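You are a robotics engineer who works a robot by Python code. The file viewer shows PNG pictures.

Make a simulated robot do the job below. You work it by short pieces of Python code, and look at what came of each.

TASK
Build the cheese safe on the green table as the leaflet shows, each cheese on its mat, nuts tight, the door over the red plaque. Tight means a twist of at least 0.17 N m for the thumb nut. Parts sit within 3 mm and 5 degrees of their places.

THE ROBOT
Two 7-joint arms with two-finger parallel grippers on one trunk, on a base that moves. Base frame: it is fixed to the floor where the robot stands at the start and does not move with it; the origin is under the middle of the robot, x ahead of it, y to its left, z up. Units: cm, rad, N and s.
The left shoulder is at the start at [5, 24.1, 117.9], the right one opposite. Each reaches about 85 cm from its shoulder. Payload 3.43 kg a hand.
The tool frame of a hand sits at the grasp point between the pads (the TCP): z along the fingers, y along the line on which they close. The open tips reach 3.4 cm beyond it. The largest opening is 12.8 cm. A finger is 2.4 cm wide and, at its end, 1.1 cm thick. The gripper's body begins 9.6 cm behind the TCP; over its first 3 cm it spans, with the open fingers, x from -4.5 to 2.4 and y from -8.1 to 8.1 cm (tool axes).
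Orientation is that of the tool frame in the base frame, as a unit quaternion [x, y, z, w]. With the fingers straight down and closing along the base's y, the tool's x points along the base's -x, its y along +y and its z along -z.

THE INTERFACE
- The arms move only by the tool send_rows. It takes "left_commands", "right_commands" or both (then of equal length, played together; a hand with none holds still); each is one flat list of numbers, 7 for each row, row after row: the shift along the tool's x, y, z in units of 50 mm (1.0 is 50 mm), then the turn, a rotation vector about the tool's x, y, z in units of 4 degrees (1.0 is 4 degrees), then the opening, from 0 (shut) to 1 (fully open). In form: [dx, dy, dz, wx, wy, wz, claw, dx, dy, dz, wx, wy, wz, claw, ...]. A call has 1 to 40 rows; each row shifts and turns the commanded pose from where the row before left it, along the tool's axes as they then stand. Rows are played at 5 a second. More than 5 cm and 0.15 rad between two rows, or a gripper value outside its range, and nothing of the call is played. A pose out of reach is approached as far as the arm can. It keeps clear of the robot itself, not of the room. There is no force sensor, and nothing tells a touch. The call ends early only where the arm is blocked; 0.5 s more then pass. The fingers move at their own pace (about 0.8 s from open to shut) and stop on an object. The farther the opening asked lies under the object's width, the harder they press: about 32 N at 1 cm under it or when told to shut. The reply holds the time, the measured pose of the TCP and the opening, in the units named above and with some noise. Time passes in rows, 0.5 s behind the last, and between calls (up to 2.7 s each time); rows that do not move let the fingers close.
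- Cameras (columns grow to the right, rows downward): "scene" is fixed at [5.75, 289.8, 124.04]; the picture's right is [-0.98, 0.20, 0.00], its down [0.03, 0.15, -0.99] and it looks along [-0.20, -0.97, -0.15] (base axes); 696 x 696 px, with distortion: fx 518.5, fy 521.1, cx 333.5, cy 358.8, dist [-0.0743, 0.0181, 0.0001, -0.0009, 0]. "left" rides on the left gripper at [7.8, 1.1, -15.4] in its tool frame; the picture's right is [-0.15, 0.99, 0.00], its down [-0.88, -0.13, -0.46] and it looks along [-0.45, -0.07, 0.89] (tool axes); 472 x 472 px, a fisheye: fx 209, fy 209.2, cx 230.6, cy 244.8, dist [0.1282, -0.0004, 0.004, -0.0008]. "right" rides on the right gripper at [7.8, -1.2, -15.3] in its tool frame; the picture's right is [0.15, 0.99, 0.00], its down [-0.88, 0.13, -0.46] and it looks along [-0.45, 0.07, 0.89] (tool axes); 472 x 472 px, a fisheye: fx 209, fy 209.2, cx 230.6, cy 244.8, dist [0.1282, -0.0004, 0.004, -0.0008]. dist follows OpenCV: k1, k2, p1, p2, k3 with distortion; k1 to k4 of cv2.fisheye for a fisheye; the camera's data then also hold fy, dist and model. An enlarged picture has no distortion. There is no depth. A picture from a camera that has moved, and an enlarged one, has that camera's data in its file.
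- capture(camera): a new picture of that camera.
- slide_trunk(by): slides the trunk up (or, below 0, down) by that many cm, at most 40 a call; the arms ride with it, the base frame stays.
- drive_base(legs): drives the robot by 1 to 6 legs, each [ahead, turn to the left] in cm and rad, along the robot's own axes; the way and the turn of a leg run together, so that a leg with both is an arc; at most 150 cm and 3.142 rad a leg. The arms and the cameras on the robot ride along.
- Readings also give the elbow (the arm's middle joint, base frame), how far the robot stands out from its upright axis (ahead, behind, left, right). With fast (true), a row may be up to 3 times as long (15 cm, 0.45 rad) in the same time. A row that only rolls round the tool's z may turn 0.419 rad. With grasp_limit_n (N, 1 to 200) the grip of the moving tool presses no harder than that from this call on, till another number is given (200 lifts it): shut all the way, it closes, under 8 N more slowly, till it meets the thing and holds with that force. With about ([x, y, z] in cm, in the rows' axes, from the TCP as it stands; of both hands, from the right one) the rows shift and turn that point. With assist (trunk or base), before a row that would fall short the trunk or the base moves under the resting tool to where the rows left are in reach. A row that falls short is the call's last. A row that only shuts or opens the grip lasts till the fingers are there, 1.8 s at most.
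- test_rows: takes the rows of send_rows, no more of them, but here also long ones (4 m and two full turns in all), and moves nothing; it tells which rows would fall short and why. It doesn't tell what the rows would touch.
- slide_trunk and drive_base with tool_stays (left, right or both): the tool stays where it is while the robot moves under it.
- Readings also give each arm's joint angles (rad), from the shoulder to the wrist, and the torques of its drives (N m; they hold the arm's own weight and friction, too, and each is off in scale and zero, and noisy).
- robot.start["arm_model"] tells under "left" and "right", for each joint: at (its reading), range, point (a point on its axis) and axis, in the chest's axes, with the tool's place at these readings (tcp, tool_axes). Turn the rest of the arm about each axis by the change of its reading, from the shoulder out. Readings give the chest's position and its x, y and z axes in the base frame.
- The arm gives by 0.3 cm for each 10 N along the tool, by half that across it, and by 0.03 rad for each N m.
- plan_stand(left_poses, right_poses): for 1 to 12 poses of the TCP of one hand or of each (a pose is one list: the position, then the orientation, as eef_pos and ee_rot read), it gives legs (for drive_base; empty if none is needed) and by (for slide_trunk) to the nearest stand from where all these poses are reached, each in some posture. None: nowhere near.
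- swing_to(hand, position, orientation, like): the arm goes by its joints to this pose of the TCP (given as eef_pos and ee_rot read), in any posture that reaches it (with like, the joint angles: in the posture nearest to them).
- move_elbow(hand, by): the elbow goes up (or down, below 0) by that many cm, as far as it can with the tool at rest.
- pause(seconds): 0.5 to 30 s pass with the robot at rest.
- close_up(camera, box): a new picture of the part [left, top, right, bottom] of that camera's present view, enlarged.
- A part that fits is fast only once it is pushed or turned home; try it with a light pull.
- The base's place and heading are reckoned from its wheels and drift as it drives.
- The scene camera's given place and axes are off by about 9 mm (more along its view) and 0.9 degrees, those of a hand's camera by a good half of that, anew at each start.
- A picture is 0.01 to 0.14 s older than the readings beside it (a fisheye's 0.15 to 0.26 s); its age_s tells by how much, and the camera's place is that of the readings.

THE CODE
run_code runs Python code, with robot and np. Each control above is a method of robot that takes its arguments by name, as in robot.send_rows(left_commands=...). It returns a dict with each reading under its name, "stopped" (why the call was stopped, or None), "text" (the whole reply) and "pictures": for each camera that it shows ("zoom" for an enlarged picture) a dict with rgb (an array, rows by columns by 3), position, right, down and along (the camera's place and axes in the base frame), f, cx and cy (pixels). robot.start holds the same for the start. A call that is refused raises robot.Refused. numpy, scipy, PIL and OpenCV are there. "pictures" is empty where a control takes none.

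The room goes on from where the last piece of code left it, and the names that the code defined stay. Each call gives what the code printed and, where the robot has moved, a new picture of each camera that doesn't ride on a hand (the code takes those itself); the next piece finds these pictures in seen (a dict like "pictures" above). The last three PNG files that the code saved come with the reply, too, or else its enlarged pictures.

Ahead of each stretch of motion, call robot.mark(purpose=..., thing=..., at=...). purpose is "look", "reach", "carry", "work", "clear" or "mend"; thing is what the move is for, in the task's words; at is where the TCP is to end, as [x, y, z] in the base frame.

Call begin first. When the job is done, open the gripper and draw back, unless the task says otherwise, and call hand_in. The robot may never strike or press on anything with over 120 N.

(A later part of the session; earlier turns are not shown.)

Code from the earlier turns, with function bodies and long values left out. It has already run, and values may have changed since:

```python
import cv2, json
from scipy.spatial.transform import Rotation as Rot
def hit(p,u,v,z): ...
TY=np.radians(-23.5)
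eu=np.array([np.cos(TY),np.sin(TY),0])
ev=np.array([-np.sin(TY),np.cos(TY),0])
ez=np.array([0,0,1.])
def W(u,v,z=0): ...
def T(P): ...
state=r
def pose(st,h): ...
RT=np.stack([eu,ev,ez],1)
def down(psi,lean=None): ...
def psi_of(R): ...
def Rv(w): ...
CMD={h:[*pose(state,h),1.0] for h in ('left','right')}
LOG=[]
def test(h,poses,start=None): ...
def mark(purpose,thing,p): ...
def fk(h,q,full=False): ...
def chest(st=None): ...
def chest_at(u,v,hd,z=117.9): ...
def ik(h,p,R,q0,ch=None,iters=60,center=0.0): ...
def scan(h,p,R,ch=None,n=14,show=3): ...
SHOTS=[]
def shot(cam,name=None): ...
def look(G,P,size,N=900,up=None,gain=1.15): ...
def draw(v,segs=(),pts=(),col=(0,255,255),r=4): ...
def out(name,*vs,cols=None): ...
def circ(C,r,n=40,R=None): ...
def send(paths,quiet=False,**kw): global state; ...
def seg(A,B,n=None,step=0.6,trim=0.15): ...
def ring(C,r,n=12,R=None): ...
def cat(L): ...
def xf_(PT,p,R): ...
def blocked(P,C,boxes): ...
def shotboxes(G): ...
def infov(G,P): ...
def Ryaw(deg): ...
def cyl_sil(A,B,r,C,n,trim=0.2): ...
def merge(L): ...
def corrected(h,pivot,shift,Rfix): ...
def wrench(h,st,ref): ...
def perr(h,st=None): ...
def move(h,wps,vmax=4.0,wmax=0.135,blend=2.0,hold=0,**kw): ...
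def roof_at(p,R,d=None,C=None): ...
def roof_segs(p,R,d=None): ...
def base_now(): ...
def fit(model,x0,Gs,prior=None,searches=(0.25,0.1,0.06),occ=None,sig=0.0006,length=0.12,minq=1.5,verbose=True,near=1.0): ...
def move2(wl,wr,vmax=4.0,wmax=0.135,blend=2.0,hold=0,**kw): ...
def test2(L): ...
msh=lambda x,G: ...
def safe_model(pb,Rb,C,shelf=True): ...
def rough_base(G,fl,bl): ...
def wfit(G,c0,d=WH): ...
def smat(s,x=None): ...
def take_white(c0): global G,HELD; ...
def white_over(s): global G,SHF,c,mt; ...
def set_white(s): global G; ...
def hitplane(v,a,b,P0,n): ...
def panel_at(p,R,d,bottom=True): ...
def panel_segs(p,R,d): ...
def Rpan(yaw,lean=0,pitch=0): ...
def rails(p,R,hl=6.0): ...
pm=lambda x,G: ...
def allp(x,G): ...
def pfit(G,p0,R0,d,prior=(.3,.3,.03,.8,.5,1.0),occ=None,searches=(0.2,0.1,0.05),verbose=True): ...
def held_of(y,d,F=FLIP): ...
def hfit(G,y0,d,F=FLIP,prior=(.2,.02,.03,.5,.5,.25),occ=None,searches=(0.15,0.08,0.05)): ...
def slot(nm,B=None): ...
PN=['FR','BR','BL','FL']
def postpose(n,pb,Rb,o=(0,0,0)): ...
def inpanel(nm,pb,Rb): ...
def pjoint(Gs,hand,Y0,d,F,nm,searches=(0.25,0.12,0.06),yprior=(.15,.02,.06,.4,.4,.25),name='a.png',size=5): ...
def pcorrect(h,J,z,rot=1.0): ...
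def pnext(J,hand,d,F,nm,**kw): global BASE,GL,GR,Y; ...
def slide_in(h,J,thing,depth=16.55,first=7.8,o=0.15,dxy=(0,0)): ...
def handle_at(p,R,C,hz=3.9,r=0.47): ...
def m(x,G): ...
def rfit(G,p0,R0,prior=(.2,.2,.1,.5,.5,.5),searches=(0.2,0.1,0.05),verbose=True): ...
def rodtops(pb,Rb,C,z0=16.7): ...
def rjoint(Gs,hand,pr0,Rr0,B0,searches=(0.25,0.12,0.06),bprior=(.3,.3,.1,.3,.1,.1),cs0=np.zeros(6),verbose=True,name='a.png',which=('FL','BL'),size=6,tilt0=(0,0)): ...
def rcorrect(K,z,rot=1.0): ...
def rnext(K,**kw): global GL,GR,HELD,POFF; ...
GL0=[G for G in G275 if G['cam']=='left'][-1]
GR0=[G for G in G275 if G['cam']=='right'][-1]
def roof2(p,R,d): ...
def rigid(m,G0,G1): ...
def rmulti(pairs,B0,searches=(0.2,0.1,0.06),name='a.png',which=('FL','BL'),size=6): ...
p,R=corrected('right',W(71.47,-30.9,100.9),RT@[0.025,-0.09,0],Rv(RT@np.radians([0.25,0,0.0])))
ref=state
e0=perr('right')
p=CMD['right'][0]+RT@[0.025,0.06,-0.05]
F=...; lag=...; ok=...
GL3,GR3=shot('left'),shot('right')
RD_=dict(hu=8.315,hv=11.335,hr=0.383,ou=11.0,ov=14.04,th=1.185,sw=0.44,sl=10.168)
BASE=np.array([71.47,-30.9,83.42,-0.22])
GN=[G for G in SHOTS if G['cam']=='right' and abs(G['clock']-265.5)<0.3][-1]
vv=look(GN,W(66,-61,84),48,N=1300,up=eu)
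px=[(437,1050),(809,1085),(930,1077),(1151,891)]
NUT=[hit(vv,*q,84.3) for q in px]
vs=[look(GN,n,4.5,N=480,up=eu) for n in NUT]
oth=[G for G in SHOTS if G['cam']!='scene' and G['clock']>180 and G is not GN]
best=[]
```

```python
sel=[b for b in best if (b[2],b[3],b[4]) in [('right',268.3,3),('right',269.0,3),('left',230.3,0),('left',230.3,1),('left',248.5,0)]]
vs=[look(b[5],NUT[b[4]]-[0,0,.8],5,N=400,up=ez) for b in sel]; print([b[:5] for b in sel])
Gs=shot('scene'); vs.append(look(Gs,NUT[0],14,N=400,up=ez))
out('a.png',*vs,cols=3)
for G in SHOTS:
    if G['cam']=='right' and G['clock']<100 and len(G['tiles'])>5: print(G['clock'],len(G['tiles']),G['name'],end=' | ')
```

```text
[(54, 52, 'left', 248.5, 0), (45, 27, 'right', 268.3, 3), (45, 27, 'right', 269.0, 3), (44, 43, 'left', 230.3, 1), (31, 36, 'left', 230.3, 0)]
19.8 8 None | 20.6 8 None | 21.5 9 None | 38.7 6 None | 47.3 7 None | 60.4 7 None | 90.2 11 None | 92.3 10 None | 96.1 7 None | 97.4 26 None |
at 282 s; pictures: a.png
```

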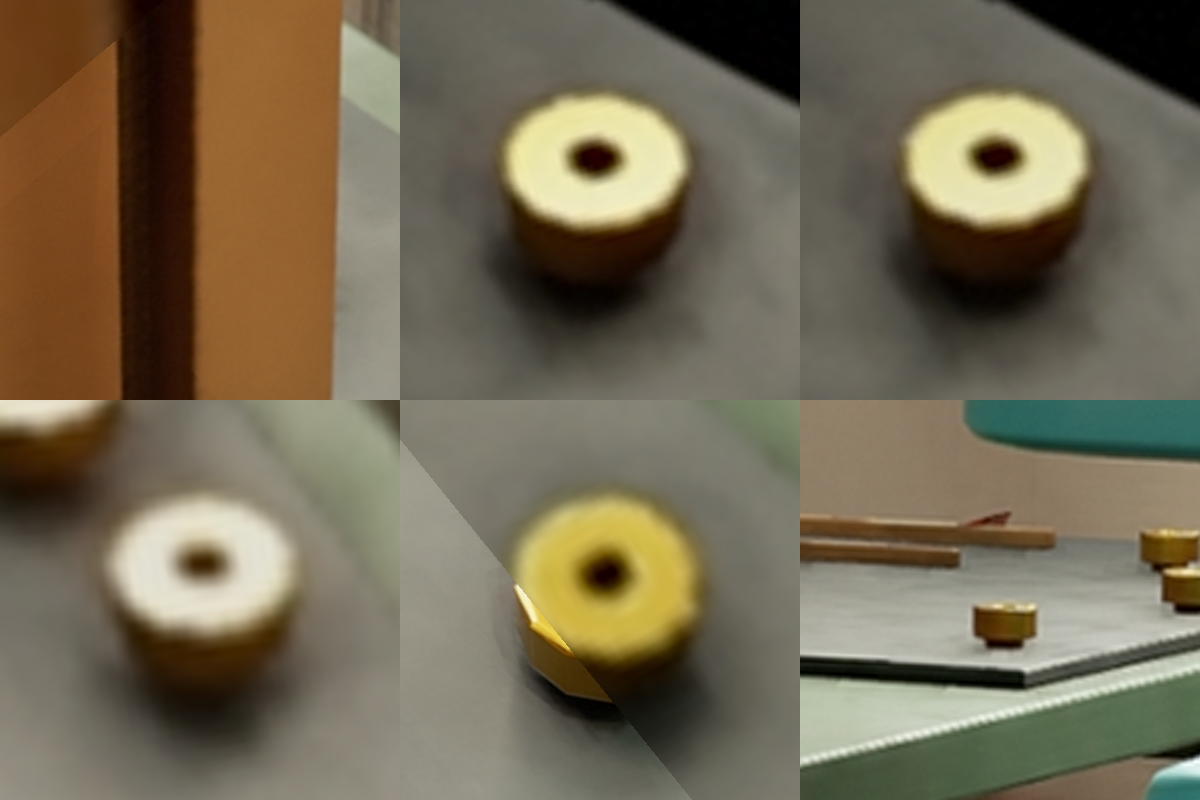

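```python
ND=dict(a=1.1,rb=0.33,hh=1.0,H=1.4)
def nut_at(p,R,d=None):
    "p: middle of the top face; R's x is normal to a flat"
    d=d or ND; a=d['a']; s=a*np.tan(np.pi/12); E=[]; B=[]
    for k in range(12):
        n=np.array([np.cos(k*np.pi/6),np.sin(k*np.pi/6),0]); t=np.array([-n[1],n[0],0])
        for z in (0,-d['hh']): E.append(seg(a*n-s*t+[0,0,z],a*n+s*t+[0,0,z],2,trim=0.06))
    E.append(ring((0,0,0),d['rb'],12)); P,Tn=xf_(cat(E),p,R)
    B=[(p+R@[0,0,-d['hh']/2],R@Rv([0,0,k*np.pi/6]),(a-.02,s,d['hh']/2-.02)) for k in range(6)]
    return P,Tn,B
def nut_segs(p,R,d=None):
    d=d or ND; r=d['a']/np.cos(np.pi/12); an=np.radians(15+30*np.arange(13))
    return [p+np.c_[r*np.cos(an),r*np.sin(an),np.full(13,z)]@R.T for z in (0,-d['hh'])]+[circ(p,d['rb'],R=R)]
def nfit(G,c0,zs=0.03,yaws=(0,7.5,15,22.5),searches=(0.3,0.12,0.06),occ=None,pxy=.5):
    bestx=None
    for y0 in yaws:
        m=lambda x,G: nut_at(c0+RT@x[:3],Ryaw(x[3]),dict(ND,a=x[4],rb=x[5]))
        x=fit(m,[0,0,0,y0,ND['a'],ND['rb']],[G],prior=[pxy,pxy,zs,10,.03,.03],searches=searches,length=0.08,verbose=False,occ=occ)
        G_,idx,d,X=fit.O[0]; mm=m(x,G); n=np.cross(mm[0][idx]-G['full']['position'],mm[1][idx]); n/=np.linalg.norm(n,axis=1)[:,None]
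        e=((X-G['full']['position'])*n).sum(1); sc=np.minimum(abs(e),0.04).mean()
        if bestx is None or sc<bestx[0]: bestx=(sc,x,len(idx))
    sc,x,n=bestx; c=c0+RT@x[:3]; print('nut',T(c),'yaw',round(x[3]%30,1),'a,rb',x[4:],'res',round(sc,3),n); return c,x[3]
NUT=[]; NY=[]; vs=[]
for q in px:
    c,y=nfit(GN,hit(vv,*q,83.9)); NUT.append(c); NY.append(y); v=look(GN,c,4.5,N=480,up=eu); draw(v,nut_segs(c,Ryaw(y))); vs.append(v)
out('a.png',*vs)
def rod(n,B=None):
    B=BASE if B is None else B; return W(*B[:3])+Ryaw(B[3])@[(-1 if n[0]=='F' else 1)*8.32,(1 if n[1]=='L' else -1)*11.31,18.64]
pR=CMD['right'][0]; pL=CMD['left'][0]; gl=NUT[0]+[0,0,2.25]; gr=NUT[3]+[0,0,2.25]
t=test2([dict(left=(pL,down(90)),right=(pR+[0,0,5],down(90))),dict(left=(W(62,-24,113),down(60)),right=(W(63,-55,110),down(130))),dict(left=(W(52,-48,106),down(15)),right=(W(57.5,-76,100),down(170))),
 dict(left=(gl+[0,0,6],down(0)),right=(gr+[0,0,6],down(175))),dict(left=(gl,down(0)),right=(gr,down(175))),dict(left=(gl+[0,0,22],down(20)),right=(gr+[0,0,18],down(180))),dict(left=(W(66,-25,112),down(80)),right=(W(59,-60,108),down(200))),
 dict(left=(rod('BL')+[0,0,5],down(130)),right=(rod('FR')+[0,0,5],down(230)))])
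for i in (1,2):
    print(i); scan('right',NUT[i]+[0,0,2.25],down(170),show=2)
```

```text
nut [ 51.56 -53.36  83.9 ] yaw 3.9 a,rb [1.09 0.34] res 0.011 48
nut [ 50.54 -66.61  83.9 ] yaw 22.6 a,rb [1.09 0.34] res 0.012 48
nut [ 50.83 -70.84  83.9 ] yaw 1.8 a,rb [1.1  0.34] res 0.013 48
nut [ 57.27 -78.73  83.9 ] yaw 28.6 a,rb [1.08 0.36] res 0.013 48
left hand would fall short: row 4, 5, 6 (row 4: the arm would meet the robot's body; short by 7.4 cm and 0.122 rad; another posture of the arm reaches the last pose; with assist the robot looks for a place from which the rows are in reach)
1
Traceback (most recent call last):
  File "code18", line 42, in scan
    q,e,m,el=ik(h,p,R,q0,ch,iters=70,center=0.3)
             ~~^^^^^^^^^^^^^^^^^^^^^^^^^^^^^^^^^
  File "code18", line 23, in ik
    pp,RR,pts,axs=fk(h,q,True); e=np.r_[(pl-pp)/30,rv(Rl@RR.T)]
                  ~~^^^^^^^^^^
  File "code18", line 14, in fk
    Ri=rod(A['ax'][i],q[i]-A['at'][i]); t=t+R@(A['pt'][i]-Ri@A['pt'][i]); R=R@Ri
  File "code143", line 28, in rod
    B=BASE if B is None else B; return W(*B[:3])+Ryaw(B[3])@[(-1 if n[0]=='F' else 1)*8.32,(1 if n[1]=='L' else -1)*11.31,18.64]
                                          ~^^^^
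IndexError: invalid index to scalar variable.
at 282 s; pictures: scene, a.png
```

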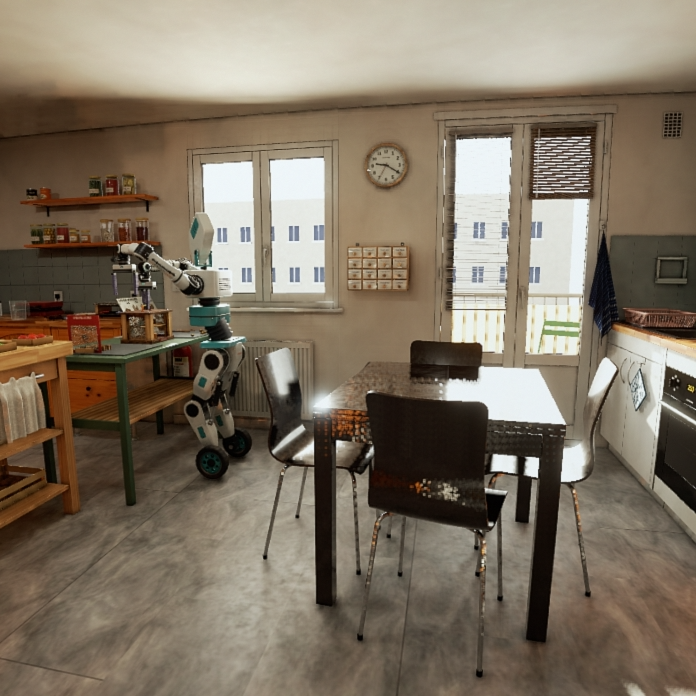

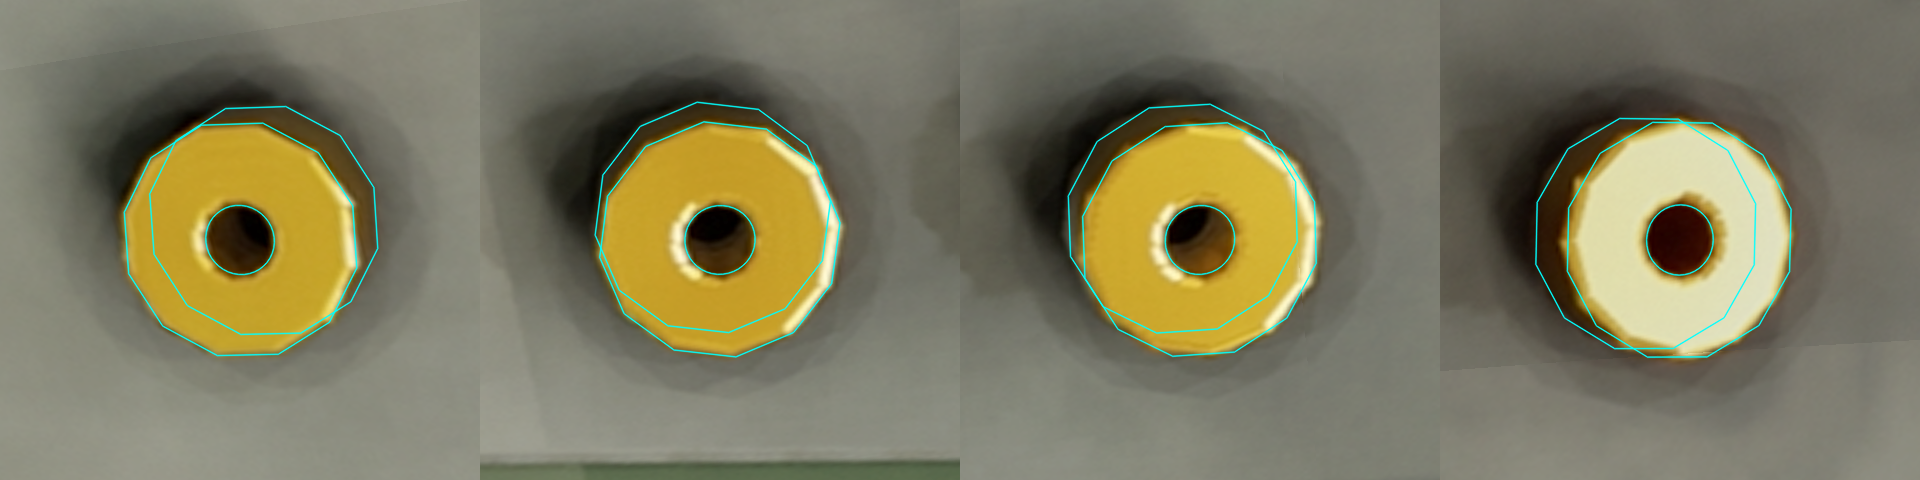

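```python
rodtip=rod
def rod(ax,a): return Rot.from_rotvec(np.asarray(ax)/np.linalg.norm(ax)*a).as_matrix()
p_,R_=fk('right',state['right_joint angles'])[:2]; c_,Rc_=chest(state); print(T(c_+Rc_@p_),T(pose(state,'right')[0]))
def nut_at(p,R,d=None):
    "p: middle of the top face; R's x is normal to a flat"
    d=d or ND; a=d['a']; s=a*np.tan(np.pi/12); E=[]
    for k in range(12):
        n=np.array([np.cos(k*np.pi/6),np.sin(k*np.pi/6),0]); t=np.array([-n[1],n[0],0])
        for z in (0,-d['hh']): E.append((a*n+np.array([-.22,0,.22])[:,None]*t+[0,0,z],np.tile(t,(3,1))))
    E.append(ring((0,0,0),d['rb'],12)); P,Tn=xf_(cat(E),p,R)
    B=[(p+R@[0,0,-d['hh']/2],R@Rv([0,0,k*np.pi/6]),(a-.02,s,d['hh']/2-.02)) for k in range(6)]
    return P,Tn,B
print('left at nut 0'); scan('left',gl,down(0),show=4)
for i in (0,1,2,3):
    print('right',i); scan('right',NUT[i]+[0,0,2.25],down(170),show=2)
print(base_now())
```

```text
[ 71.47 -31.07 105.61] [ 71.6  -31.1  105.67]
left at nut 0
    q [ 1.29 -0.39 -1.63  1.4   1.31 -1.57 -1.33] margin 0.01 j2 elbow [ 56.91 -23.78 110.32]
    q [ 1.37 -0.4  -1.69  1.4  -1.74  1.5   1.83] margin 0.00 j2 elbow [ 57.32 -23.97 112.35]
right 0
    q [ 1.54  0.96 -1.92  2.47 -1.88  1.36 -1.44] margin 0.05 j4 elbow [ 48.42 -82.43 116.74]
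    q [ 1.01  0.98 -1.36  2.47  1.17 -1.64  1.6 ] margin 0.05 j4 elbow [ 45.28 -82.73 108.31]
right 1
    q [ 1.46  1.54 -1.84  2.46 -1.87  1.34 -2.03] margin 0.06 j4 elbow [ 31.68 -88.8  117.24]
    q [ 1.5   1.54 -1.88  2.46  1.27 -1.34  1.11] margin 0.06 j4 elbow [ 31.69 -88.8  117.27]
right 2
    q [ 1.46  1.66 -1.82  2.38 -1.83  1.32 -2.23] margin 0.13 j4 elbow [ 28.09 -88.86 117.67]
    q [ 0.97  1.66 -1.35  2.38  1.33 -1.28  0.92] margin 0.13 j4 elbow [ 28.55 -88.87 118.87]
right 3
    q [ 1.71  1.6  -1.99  2.02  1.44 -1.32  0.6 ] margin 0.49 j4 elbow [ 30.02 -88.88 117.4 ]
    q [-0.53  1.48  0.3   2.02  1.4  -1.4   0.59] margin 0.49 j4 elbow [ 29.44 -88.75 115.15]
(array([  9.39, -41.23,   0.  ]), -0.427)
at 282 s; pictures: none, as the robot has not moved
```

```python
hs=[]
for t,C_,st in LOG:
    x,y,h=st['robot x, y, heading']; k=(round(T(np.array([x,y,0]))[0]),round(T(np.array([x,y,0]))[1]),round(np.degrees(h-TY)))
    if not hs or hs[-1][1]!=k: hs.append((t,k))
print(hs)
b,h0=base_now(); bu,bv=T(b)[:2]
qL=state['left_joint angles']; qR=state['right_joint angles']
jobs=[('left','nut0',NUT[0]+[0,0,2.25],0),('left','BL',rodtip('BL')+[0,0,3.7],360),('left','door',W(76.7,24.5,104),360),('left','doorup',W(63.2,-30.9,124),270),('left','doordn',W(63.2,-30.9,106),270),
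 ('right','nut1',NUT[1]+[0,0,2.25],170),('right','nut2',NUT[2]+[0,0,2.25],170),('right','nut3',NUT[3]+[0,0,2.25],170),('right','FR',rodtip('FR')+[0,0,3.7],90),('right','BR',rodtip('BR')+[0,0,3.7],90),('right','FL',rodtip('FL')+[0,0,3.7],90),('right','FLup',rodtip('FL')+[0,0,9],90)]
for hd in (-6,-9,-12):
    print('heading',hd); ch=chest_at(bu,bv,hd,118.1)
    for h,nm,p,ps_ in jobs:
        q0=[1.8,0.3,-1.8,1.4,-1.4,1.5,0.5 if h=='left' else -1.0]
        q,e,m,el=ik(h,p,down(ps_),np.array(q0),ch,iters=120,center=0.3); print('  ',h,nm,np.round(q,2),round(e,3),np.round(m,2).min())
```

```text
[(12.2, (25, -34, -17)), (47.3, (25, -34, 2)), (137.7, (24, -53, -49)), (160.8, (23, -53, 14)), (182.5, (25, -34, -1))]
heading -6
   left nut0 [ 1.44 -0.31 -1.74  1.49 -1.69  1.44  1.92] 0.001 0.09
   left BL [ 2.    0.57 -1.88  1.39 -1.21  1.57  0.86] 0.0 0.44
   left door [ 1.98  1.17 -1.88  0.85 -1.5   1.72 -0.23] 0.0 0.29
   left doorup [ 2.47  0.36 -1.79  1.51 -0.75  1.74 -0.33] 0.001 0.26
   left doordn [ 2.07  0.46 -1.75  1.91 -1.13  1.48 -0.08] 0.0 0.53
   right nut1 [ 1.47  1.38 -1.83  2.4  -1.85  1.35 -2.01] 0.001 0.11
   right nut2 [ 1.47  1.49 -1.81  2.33 -1.81  1.34 -2.2 ] 0.001 0.18
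   right nut3 [ 1.52  1.44 -1.79  1.98 -1.69  1.32 -2.52] 0.0 0.48
   right FR [ 2.06  0.36 -1.76  1.81 -1.12  1.46 -0.29] 0.0 0.55
   right BR [ 1.91  0.06 -1.82  0.97 -1.16  1.59 -0.81] 0.001 0.42
   right FL [ 1.99 -0.37 -1.66  1.1  -1.11  1.54 -0.23] 0.002 0.03
   right FLup [ 2.12 -0.39 -1.66  1.   -0.98  1.6  -0.3 ] 0.002 0.02
heading -9
   left nut0 [ 1.46 -0.26 -1.75  1.54 -1.67  1.41  1.97] 0.001 0.14
   left BL [ 2.01  0.66 -1.89  1.46 -1.22  1.58  0.9 ] 0.0 0.43
   left door [ 2.01  1.27 -1.86  0.91 -1.55  1.75 -0.22] 0.001 0.26
   left doorup [ 2.48  0.42 -1.8   1.56 -0.75  1.75 -0.29] 0.001 0.26
   left doordn [ 2.08  0.53 -1.76  1.96 -1.14  1.49 -0.04] 0.0 0.52
   right nut1 [ 1.49  1.29 -1.83  2.36 -1.83  1.35 -2.02] 0.001 0.15
   right nut2 [ 1.49  1.4  -1.81  2.3  -1.8   1.34 -2.2 ] 0.001 0.22
   right nut3 [ 1.53  1.35 -1.8   1.94 -1.68  1.32 -2.52] 0.0 0.48
   right FR [ 2.06  0.29 -1.76  1.76 -1.12  1.46 -0.33] 0.0 0.55
   right BR [ 1.9  -0.04 -1.8   0.86 -1.17  1.61 -0.86] 0.001 0.37
   right FL [ 1.84 -0.4  -1.46  1.08 -1.36  1.67 -0.21] 1.181 0.0
   right FLup [ 2.2  -0.4  -1.77  0.94 -0.85  1.52 -0.33] 6.526 0.0
heading -12
   left nut0 [ 1.49 -0.21 -1.77  1.58 -1.66  1.39  2.01] 0.001 0.19
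   left BL [ 2.03  0.75 -1.9   1.52 -1.24  1.59  0.93] 0.0 0.42
   left door [ 2.03  1.37 -1.82  0.96 -1.61  1.79 -0.22] 0.001 0.22
   left doorup [ 2.49  0.48 -1.8   1.61 -0.75  1.76 -0.25] 0.001 0.25
   left doordn [ 2.09  0.6  -1.76  2.01 -1.14  1.49 -0.01] 0.0 0.51
   right nut1 [ 1.51  1.2  -1.84  2.32 -1.81  1.35 -2.03] 0.001 0.19
   right nut2 [ 1.51  1.31 -1.82  2.25 -1.78  1.34 -2.2 ] 0.001 0.26
   right nut3 [ 1.54  1.25 -1.8   1.89 -1.67  1.32 -2.53] 0.0 0.48
   right FR [ 2.05  0.23 -1.75  1.71 -1.11  1.46 -0.37] 0.0 0.55
   right BR [ 1.88 -0.14 -1.78  0.74 -1.18  1.63 -0.93] 0.002 0.26
   right FL [ 1.72 -0.4  -1.3   1.01 -1.57  1.76 -0.13] 12.004 0.0
   right FLup [ 2.29 -0.4  -1.87  1.01 -0.69  1.42 -0.38] 8.35 0.0
at 282 s; pictures: none, as the robot has not moved
```

```python
NY[3]=14.0
pR=CMD['right'][0]; pL=CMD['left'][0]
mark('clear','roof',pR+[0,0,6])
send({'right':[(pR+[0,0,0.15],CMD['right'][1],0.3)]*3},quiet=True)
gr=NUT[3]+[0,0,2.25]; Rg=down(164)
wr=[dict(p=pR+[0,0,6],v=3),dict(p=W(64,-52,110),R=down(122)),dict(p=W(58,-75,100),R=down(158)),dict(p=gr+[0,0,7],R=Rg),dict(p=gr+[0,0,3.5],v=2.5)]
wl=[dict(p=W(74,2,116),R=down(0),o=0.3)]
t=test2([dict(left=(W(72,-7,116),down(75)),right=(pR+[0,0,6],down(90))),dict(left=(W(73,-2,116),down(40)),right=(W(64,-52,110),down(122))),dict(left=(W(74,2,116),down(0)),right=(gr+[0,0,7],Rg)),dict(left=(W(74,2,116),down(0)),right=(gr,Rg)),
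  dict(left=(W(74,2,116),down(0)),right=(W(58,-62,106),down(185))),dict(left=(W(74,2,116),down(0)),right=(rodtip('FL')+[0,0,7],down(235))),dict(left=(W(74,2,116),down(0)),right=(rodtip('FL')+[0,0,3.6],down(235)))])
mark('reach','thumb nut',gr)
ok=move2(wl,wr,vmax=4.5,wmax=0.14,hold=2)
G=shot('right'); GL=shot('left'); c,y=nfit(G,NUT[3]); print('in tool',G['tool'][1].T@(c-G['tool'][0]))
v=look(G,c,6,N=600,up=eu); v0=dict(rgb=v['rgb']); draw(v,nut_segs(c,Ryaw(y))); v2=look(GL,W(68,-22,101),26,N=600,up=-ev); out('a.png',v0,v,v2)
```

```text
every row is in reach
t 286.9 rows 20 chest z 118.13
left T [ 73.88   2.04 116.19] psi 0.3 open 3.93 | err [-0.12  0.04  0.19] deg [ 0.   -0.    0.32] q [2.309, 0.883, -2.012, 1.361, -1.161, 1.813, 0.452] tau [12.1, -4.85, 5.11, -1.95, -0.12, 0.0, 0.06]
right T [ 57.5  -78.83  89.65] psi 163.8 open 3.87 | err [ 0.23 -0.1  -0.  ] deg [-0.12  0.11 -0.23] q [1.689, 1.616, -1.854, 2.042, -1.651, 1.428, -2.443] tau [5.22, -2.13, 6.15, 0.43, -0.09, -0.01, 0.07]
nut [ 57.42 -78.7   83.9 ] yaw 15.5 a,rb [1.11 0.33] res 0.006 63
in tool [0.04 0.09 5.75]
at 287 s; pictures: scene, a.png
```

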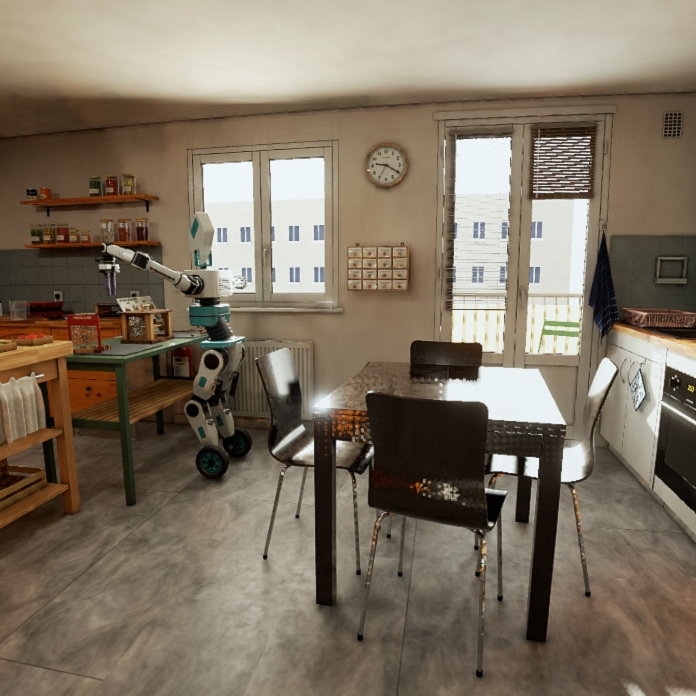

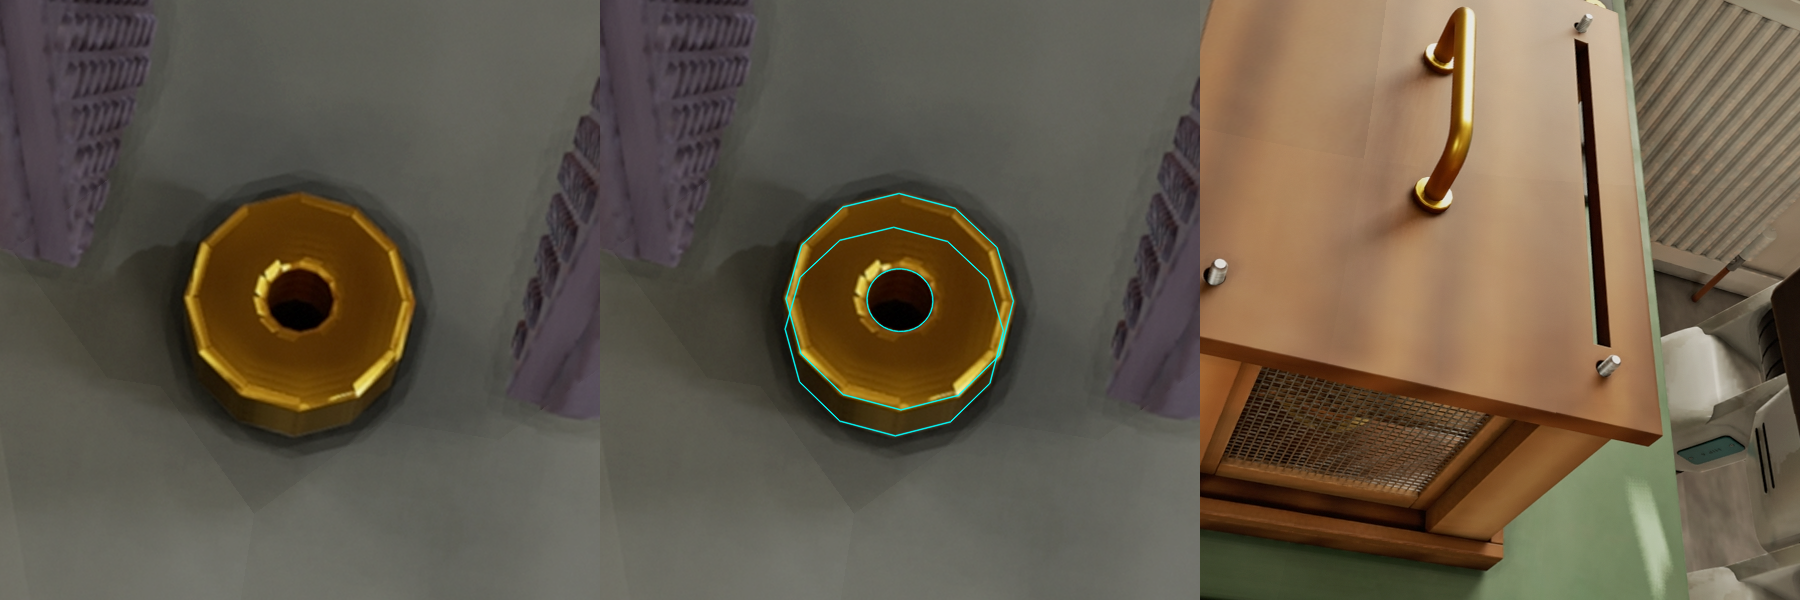

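```python
Gs=shot('scene'); v=look(Gs,NUT[0]-[0,0,.6],5,N=1000,up=ez,gain=1.5)
im=v['rgb'].copy()
for k in range(0,1000,100): cv2.line(im,(0,k),(30,k),(0,255,255),1); cv2.putText(im,str(k),(32,k+5),0,0.5,(0,255,255))
v['ov']=im; out('a.png',v); d=NUT[0]-Gs['full']['position']; print(np.degrees(np.arctan2(-d[2],np.linalg.norm(d[:2]))))
```

```text
6.049897564480015
at 287 s; pictures: a.png
```

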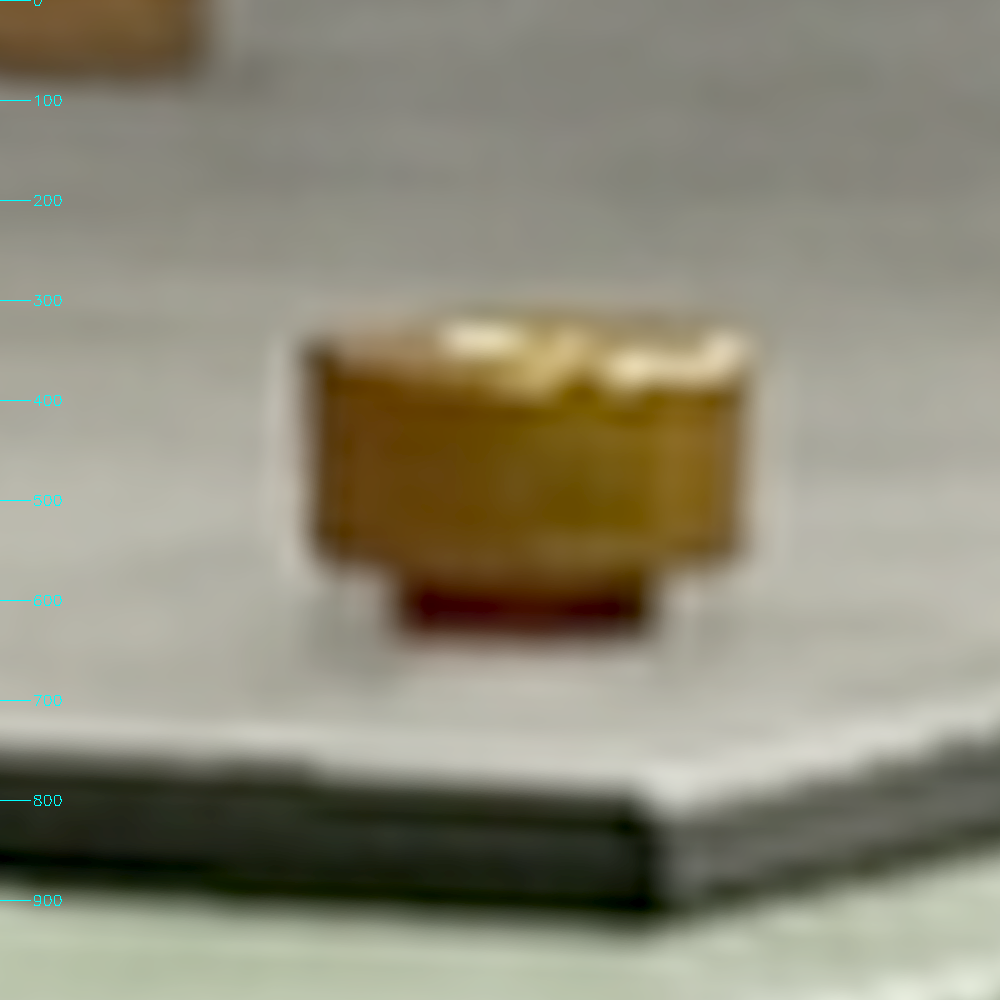

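```python
ND=dict(a=1.1,rb=0.33,hh=1.05,H=1.45); NZ=82.5+ND['H']; NG=2.27
def nut_down(h,G,c,y,pxy=.3):
    "from above to the grasp pose; then one more look"
    tp_,tR=G['tool']; ps_=psi_of(tR); dpsi=(y-ps_+15)%30-15
    R=Rv([0,0,np.radians(dpsi)])@CMD[h][1]; dp=c+[0,0,NG]-tp_
    move(h,[dict(p=CMD[h][0]+dp,R=R,v=1.8)],blend=1.0,hold=2,quiet=True)
    G=shot(h); c,y=nfit(G,c,yaws=(y,),pxy=pxy); e=G['tool'][1].T@(c-G['tool'][0]); print('in tool',e,'psi',psi_of(G['tool'][1])); return G,c,y,e
c,y=nfit(G,np.r_[c[:2],NZ],yaws=(15,),zs=0.01)
G,c,y,e=nut_down('right',G,c,y)
v=look(G,c,6,N=600,up=eu); v0=dict(rgb=v['rgb']); draw(v,nut_segs(c,Ryaw(y))); out('a.png',v0,v)
```

```text
nut [ 57.4  -78.7   83.95] yaw 15.7 a,rb [1.1  0.33] res 0.008 63
nut [ 57.38 -78.82  83.95] yaw 15.3 a,rb [1.11 0.33] res 0.005 66
in tool [-0.07  0.01  2.28] psi 165.9273189665973
at 288 s; pictures: scene, a.png
```

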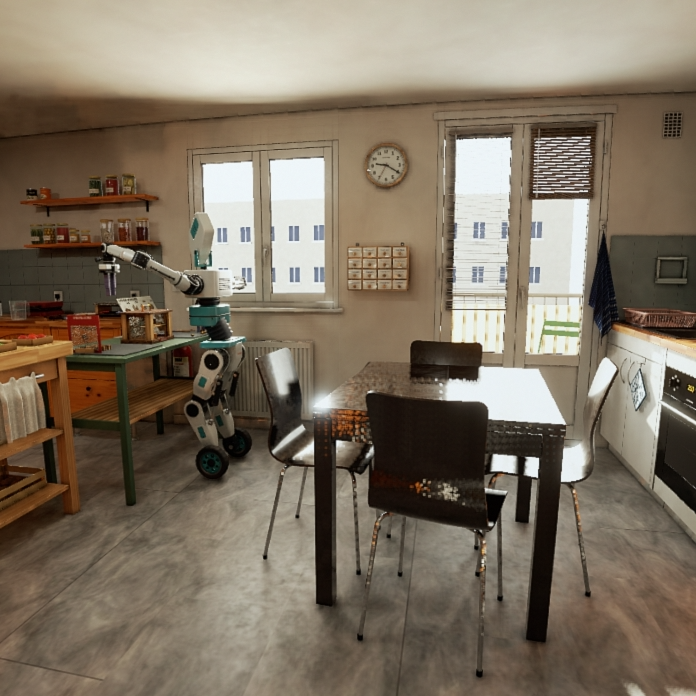

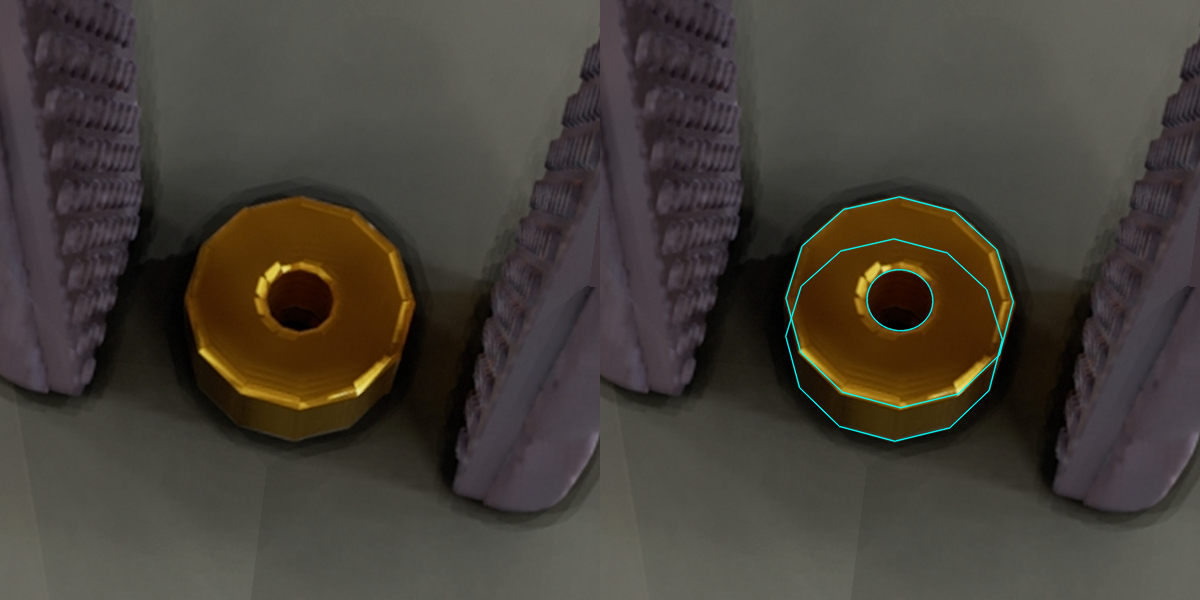

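```python
def nut_grip(h,c,y,e,k=0.7,F=16):
    p,R,o=CMD[h]; p2=p+R@[k*e[0],0,0] if abs(e[0])>0.035 else p
    send({h:([(p2,R,0.27)] if p2 is not p else [])+[(p2,R,0.0)]},grasp_limit_n=F,quiet=True)
    G=shot(h); c,y=nfit(G,c,yaws=(y,),pxy=.15); tp_,tR=G['tool']; hp=tR.T@(c-tp_); print('held',hp,'open',state[h+'_opening'],'psi',psi_of(tR)); return G,c,y,hp
G,c,y,HN=nut_grip('right',c,y,e)
v=look(G,c,6,N=600,up=eu); v0=dict(rgb=v['rgb']); draw(v,nut_segs(c,Ryaw(y))); out('a.png',v0,v)
for ps_ in (235,250,265):
    q,e_,m,el=ik('right',rodtip('FL')+[0,0,3.9],down(ps_),np.array([2.0,-.3,-1.7,1.2,-1.1,1.5,-2.6]),None,iters=120,center=0.0); print(ps_,np.round(q,2))
```

```text
nut [ 57.37 -78.7   83.94] yaw 14.4 a,rb [1.11 0.33] res 0.003 50
held [0.04 0.02 2.32] open 2.08 psi 165.92950225148599
235 [ 2.   -0.24 -1.69  1.23 -1.1   1.52 -2.69]
250 [ 1.98 -0.24 -1.66  1.23 -1.13  1.54 -2.94]
265 [ 1.77 -0.12 -1.45  1.24 -1.33  1.7  -3.  ]
at 290 s; pictures: scene, a.png
```

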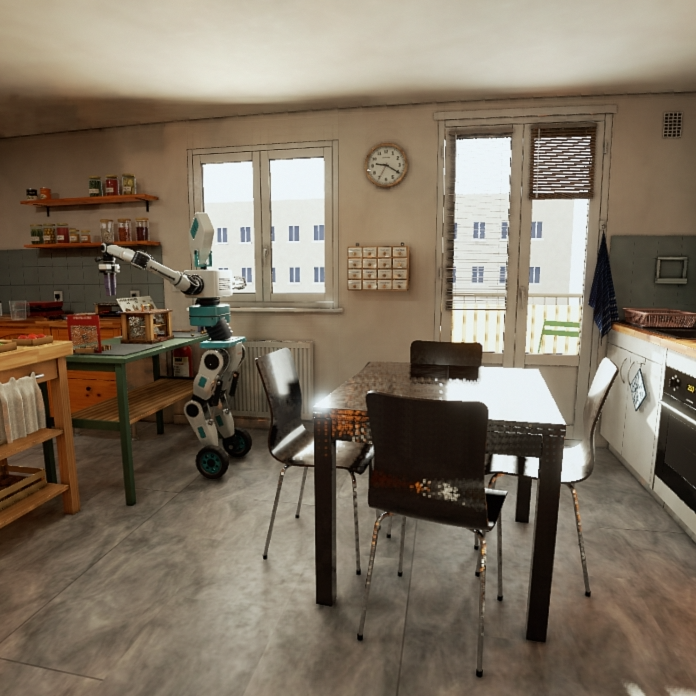

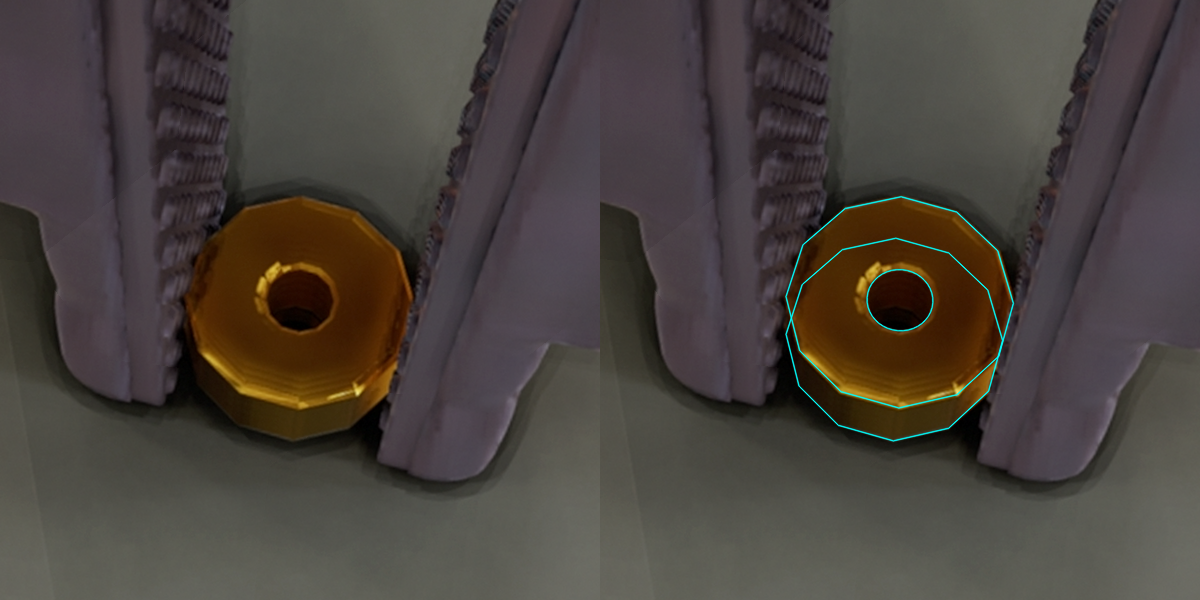

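```python
def roof_top(x): return W(*x[:3]),Rv(RT@np.radians([x[4],x[5],0]))@Ryaw(x[3])
def sgn(n): return np.array([-1 if n[0]=='F' else 1,1 if n[1]=='L' else -1])
RO={n:np.array([-0.06,0.055]) for n in PN}; TIPH=0.93     # rod less hole, in the roof's axes; tip over the roof
def tip_of(n,x,ro=None):
    p,R=roof_top(x); o=RO[n] if ro is None else ro; return p+R@[sgn(n)[0]*RD_['hu']+o[0],sgn(n)[1]*RD_['hv']+o[1],TIPH]
def handle_box(p,R): return [(p+R@[0,0,3.65],R,(.55,5.1,.55))]+[(p+R@[0,s*4.5,1.8],R,(.9,.9,1.8)) for s in(-1,1)]
NUTS={}   # nuts on rods: top's height over the roof
def nut_boxes(x): 
    p,R=roof_top(x); return [(tip_of(n,x)+[0,0,z-TIPH-0.72],Rv([0,0,a]),(1.1,1.1,0.8)) for n,z in NUTS.items() for a in (0,.52,1.05)]
def roof_fit(G,x0,n=None,searches=(0.3,0.15,0.06),prior=(.3,.3,.08,.3,.12,.12),occ=None,verbose=True):
    "roof pose; with n also that rod's offset and height"
    def m(x,G):
        p,R=roof_top(x); C=G['full']['position']; P,Tn,B=roof_at(p,R,dict(RD_,hr=0.383))
        keep=np.ones(len(P),bool)
        for k in PN: keep&=np.linalg.norm((P-tip_of(k,x))[:,:2],axis=1)>0.7
        L=[(P[keep],Tn[keep],B+handle_box(p,R))]
        if n: t=tip_of(n,x,x[6:8])+[0,0,x[8]]; L.append((*cat([ring(t,0.205,12),cyl_sil(t-[0,0,.75],t-[0,0,.12],0.295,C,4,trim=0.05)]),[]))
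        return merge(L)
    x=fit(m,np.r_[x0[:6],RO[n],0] if n else x0[:6],[G],prior=list(prior)+([.05,.05,.04] if n else []),searches=searches,length=0.1,occ=(occ or [])+nut_boxes(x0),verbose=verbose)
    return x
RX=np.array([71.53,-30.955,83.42+16.55+1.185,-0.22,0,0]); print(T(tip_of('FL',RX)))
Rt=down(245); tg=tip_of('FL',RX)+[0,0,4.0+ND['H']]-Rt@HN; p0=CMD['right'][0]
wp=[dict(p=p0+[0,0,6],v=3),dict(p=W(57.5,-62,104),R=down(183)),dict(p=W(60,-42,111),R=down(218)),dict(p=tg+[0,0,1],R=Rt),dict(p=tg,v=1.5)]
t=test('right',[(w['p'],w.get('R',Rt)) for w in wp[1:]]+[(tg-[0,0,5],Rt)])
if 'every' in t['text']:
    mark('carry','thumb nut',tg-[0,0,4.1])
    ok=move('right',wp,vmax=4.5,wmax=0.14,hold=2)
    G=shot('right'); GL=shot('left'); tp_,tR=G['tool']; cn=tp_+tR@HN
    nb=[(cn-[0,0,.7],Rv([0,0,a]),(1.15,1.15,.8)) for a in(0,.52,1.05)]
    x=roof_fit(G,RX,'FL',occ=nb); tip=tip_of('FL',x,x[6:8]); print('tip',T(tip),'in tool',tR.T@(tip-tp_))
    v=look(G,tip,12,N=700,up=-tR[:,0]); draw(v,roof_segs(*roof_top(x))+[circ(tip+[0,0,x[8]],.205)]+nut_segs(cn,tR@np.diag([1,-1,-1])))
    v2=look(GL,tip+[0,0,2],12,N=700,up=ez); out('a.png',v,v2)
```

```text
[ 63.2  -19.53 102.09]
every row is in reach
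t 293.8 rows 21 chest z 118.21
right T [ 63.24 -19.51 109.92] psi -115.0 open 2.07 | err [ 0.   -0.01  0.07] deg [-0.24 -0.08 -0.03] q [1.97, -0.258, -1.522, 1.145, -1.196, 1.679, -2.864] tau [11.17, 2.58, 5.6, -2.38, -0.03, -0.01, 0.06]
fit [71.476, -30.921, 101.203, -0.327, 0.07, -0.065, -0.06, 0.055, 0.0] 
 sd [0.003, 0.009, 0.01, 0.022, 0.057, 0.058, 0.05, 0.05, 0.04] [(80, 80, 0.57)]
tip [ 63.17 -19.48 102.14] in tool [-0.05  0.1   7.82]
at 294 s; pictures: scene, a.png
```

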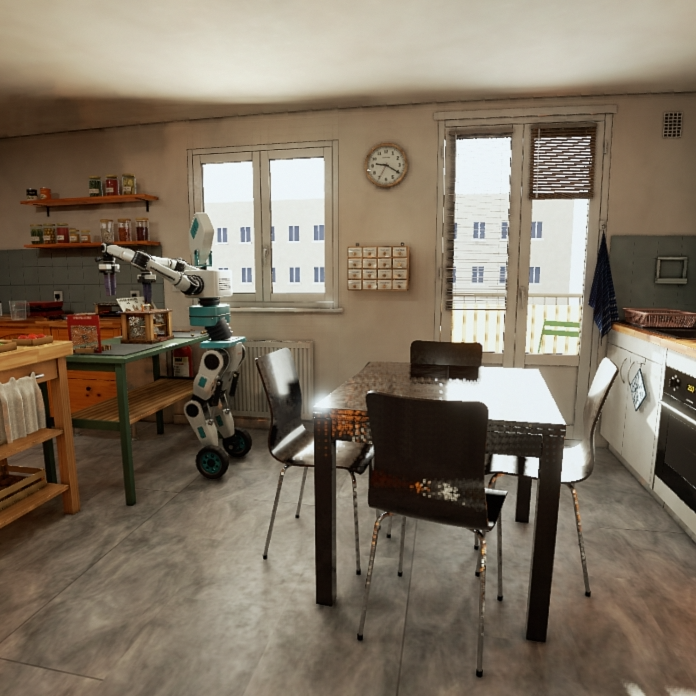

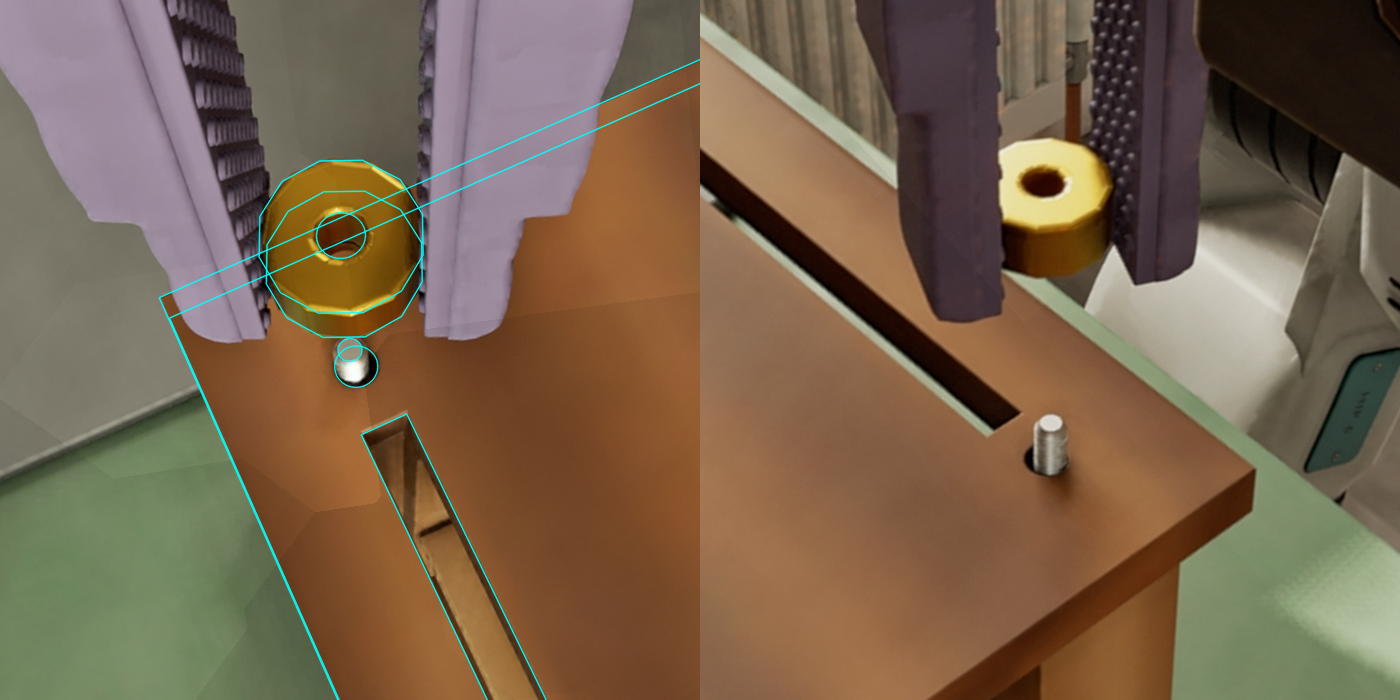

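```python
def nut_over(h,n,HN,show=True,G=None):
    global RX
    G=G or shot(h); tp_,tR=G['tool']; cn=tp_+tR@HN
    nb=[(cn-[0,0,.6],Rv([0,0,a]),(1.12,1.12,.62)) for a in(0,.52,1.05)]
    RX=roof_fit(G,RX,occ=nb,searches=(0.25,0.12,0.06),verbose=False); tip=tip_of(n,RX); bot=cn+tR[:,2]*ND['H']; p,R=roof_top(RX)
    tilt=T(np.degrees(np.cross(-tR[:,2],R[:,2])))
    print('roof',RX,'\nnut bottom - tip',T(bot-tip),'turn needed',tilt[:2])
    if show:
        v=look(G,tip,10,N=700,up=-tR[:,0]); draw(v,roof_segs(*roof_top(RX))+[circ(tip,.205)]+nut_segs(cn,tR@np.diag([1,-1,-1])))
        o='left' if h=='right' else 'right'; v2=look(shot(o),tip+[0,0,.5],7,N=700,up=ez); out('a.png',v,v2)
    return bot,tip,tilt
RX=x[:6]; bot=cn+tR[:,2]*ND['H']
p,R=corrected('right',bot,tip+[0,0,0.22]-bot,Rv(RT@np.radians([0.2,0,0])))
ok=move('right',[dict(p=p,R=R,v=1.5)],blend=1.0,hold=2)
bot,tip,tilt=nut_over('right','FL',HN)
```

```text
t 295.1 rows 6 chest z 118.14
right T [ 63.34 -19.36 105.99] psi -115.0 open 2.07 | err [ 0.15  0.06 -0.03] deg [ 0.21  0.08 -0.03] q [1.915, -0.239, -1.583, 1.216, -1.222, 1.592, -2.836] tau [11.3, 2.43, 5.65, -1.99, -0.14, -0.07, 0.03]
roof [ 71.61 -30.78 101.13  -0.26   0.12  -0.11] 
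nut bottom - tip [ 0.   -0.08  0.18] turn needed [-0.27 -0.22]
at 295 s; pictures: scene, a.png
```

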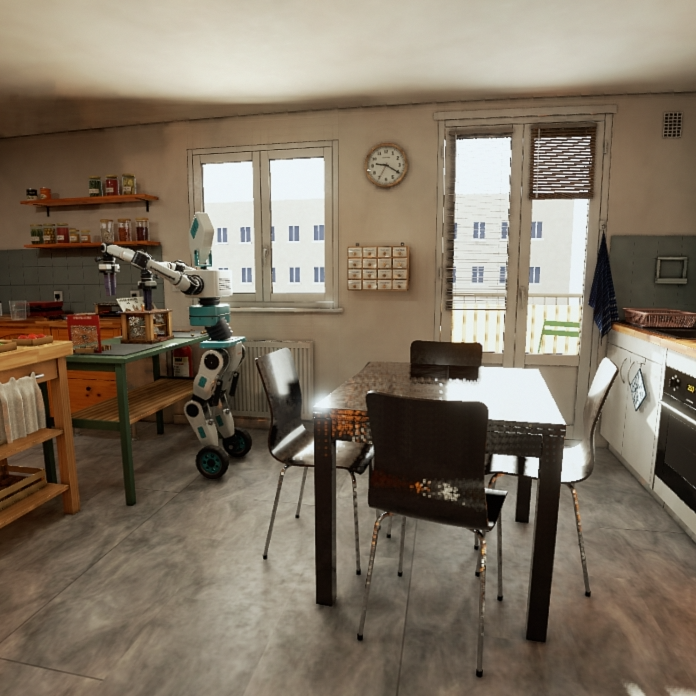

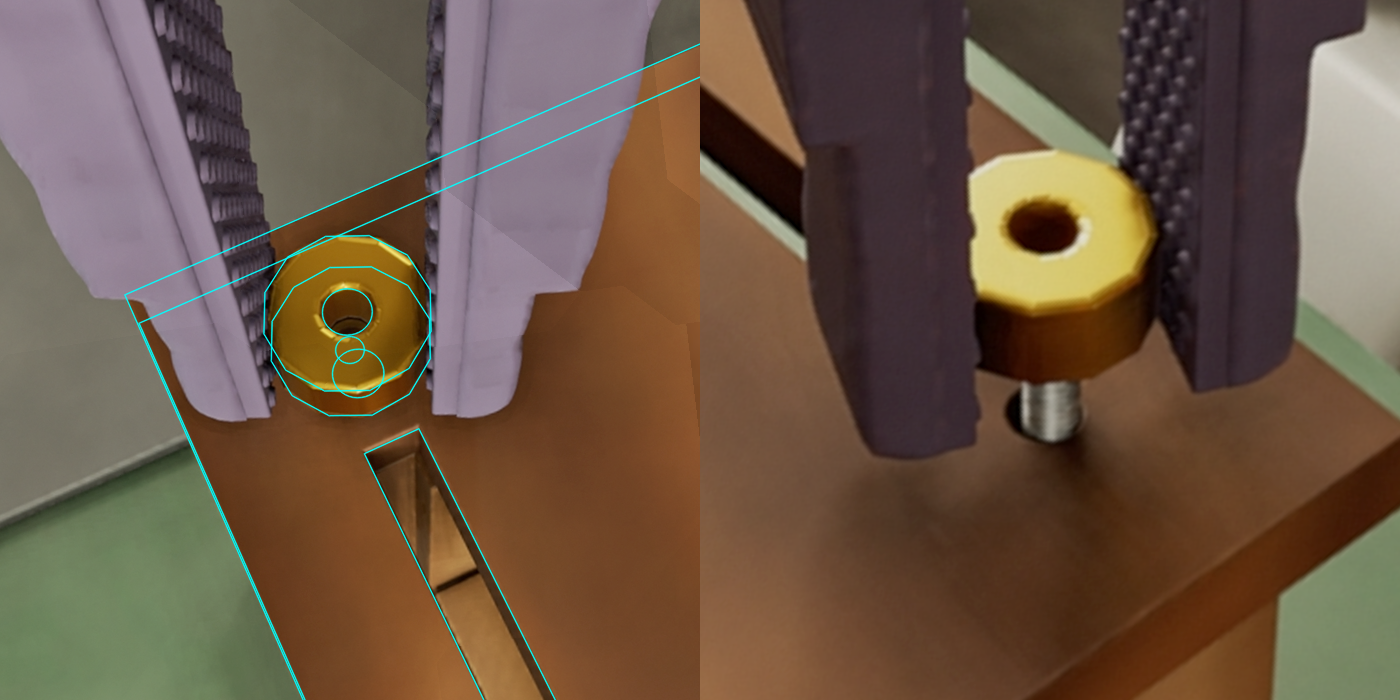

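```python
def taus(h,n=1):
    return np.array([robot.capture(camera='scene')[h+'_joint torques'] for _ in range(n)]) 
r_=robot.capture(camera='scene'); print([k for k in r_ if k not in('text',)]); print(r_.get('right_joint torques'),robot.capture(camera='scene').get('right_joint torques'))
ref=state; e0=perr('right')
p=CMD['right'][0]+RT@[0,0.05,-0.05]
ok=move('right',[dict(p=p,n=1),dict(p=p-[0,0,0.45],n=2)],blend=0.01,hold=2)
print('lag',perr('right')-e0,'wrench',wrench('right',state,ref))
bot,tip,tilt=nut_over('right','FL',HN)
```

```text
['stopped', 'taken', 'pictures']
None None
t 296.4 rows 6 chest z 118.14
right T [ 63.43 -19.41 105.59] psi -115.0 open 2.07 | err [ 0.23 -0.04  0.07] deg [ 0.13  0.16 -0.03] q [1.906, -0.239, -1.59, 1.222, -1.227, 1.583, -2.833] tau [11.65, 2.57, 5.79, -1.88, -0.08, 0.15, 0.03]
lag [ 0.09 -0.1   0.1 ] wrench (array([ 0.69,  0.93, -1.01]), array([0.01, 0.09, 0.  ]))
roof [ 71.56 -30.91 101.16  -0.26   0.01  -0.06] 
nut bottom - tip [ 0.   -0.03 -0.3 ] turn needed [-0.26 -0.23]
at 296 s; pictures: scene, a.png
```

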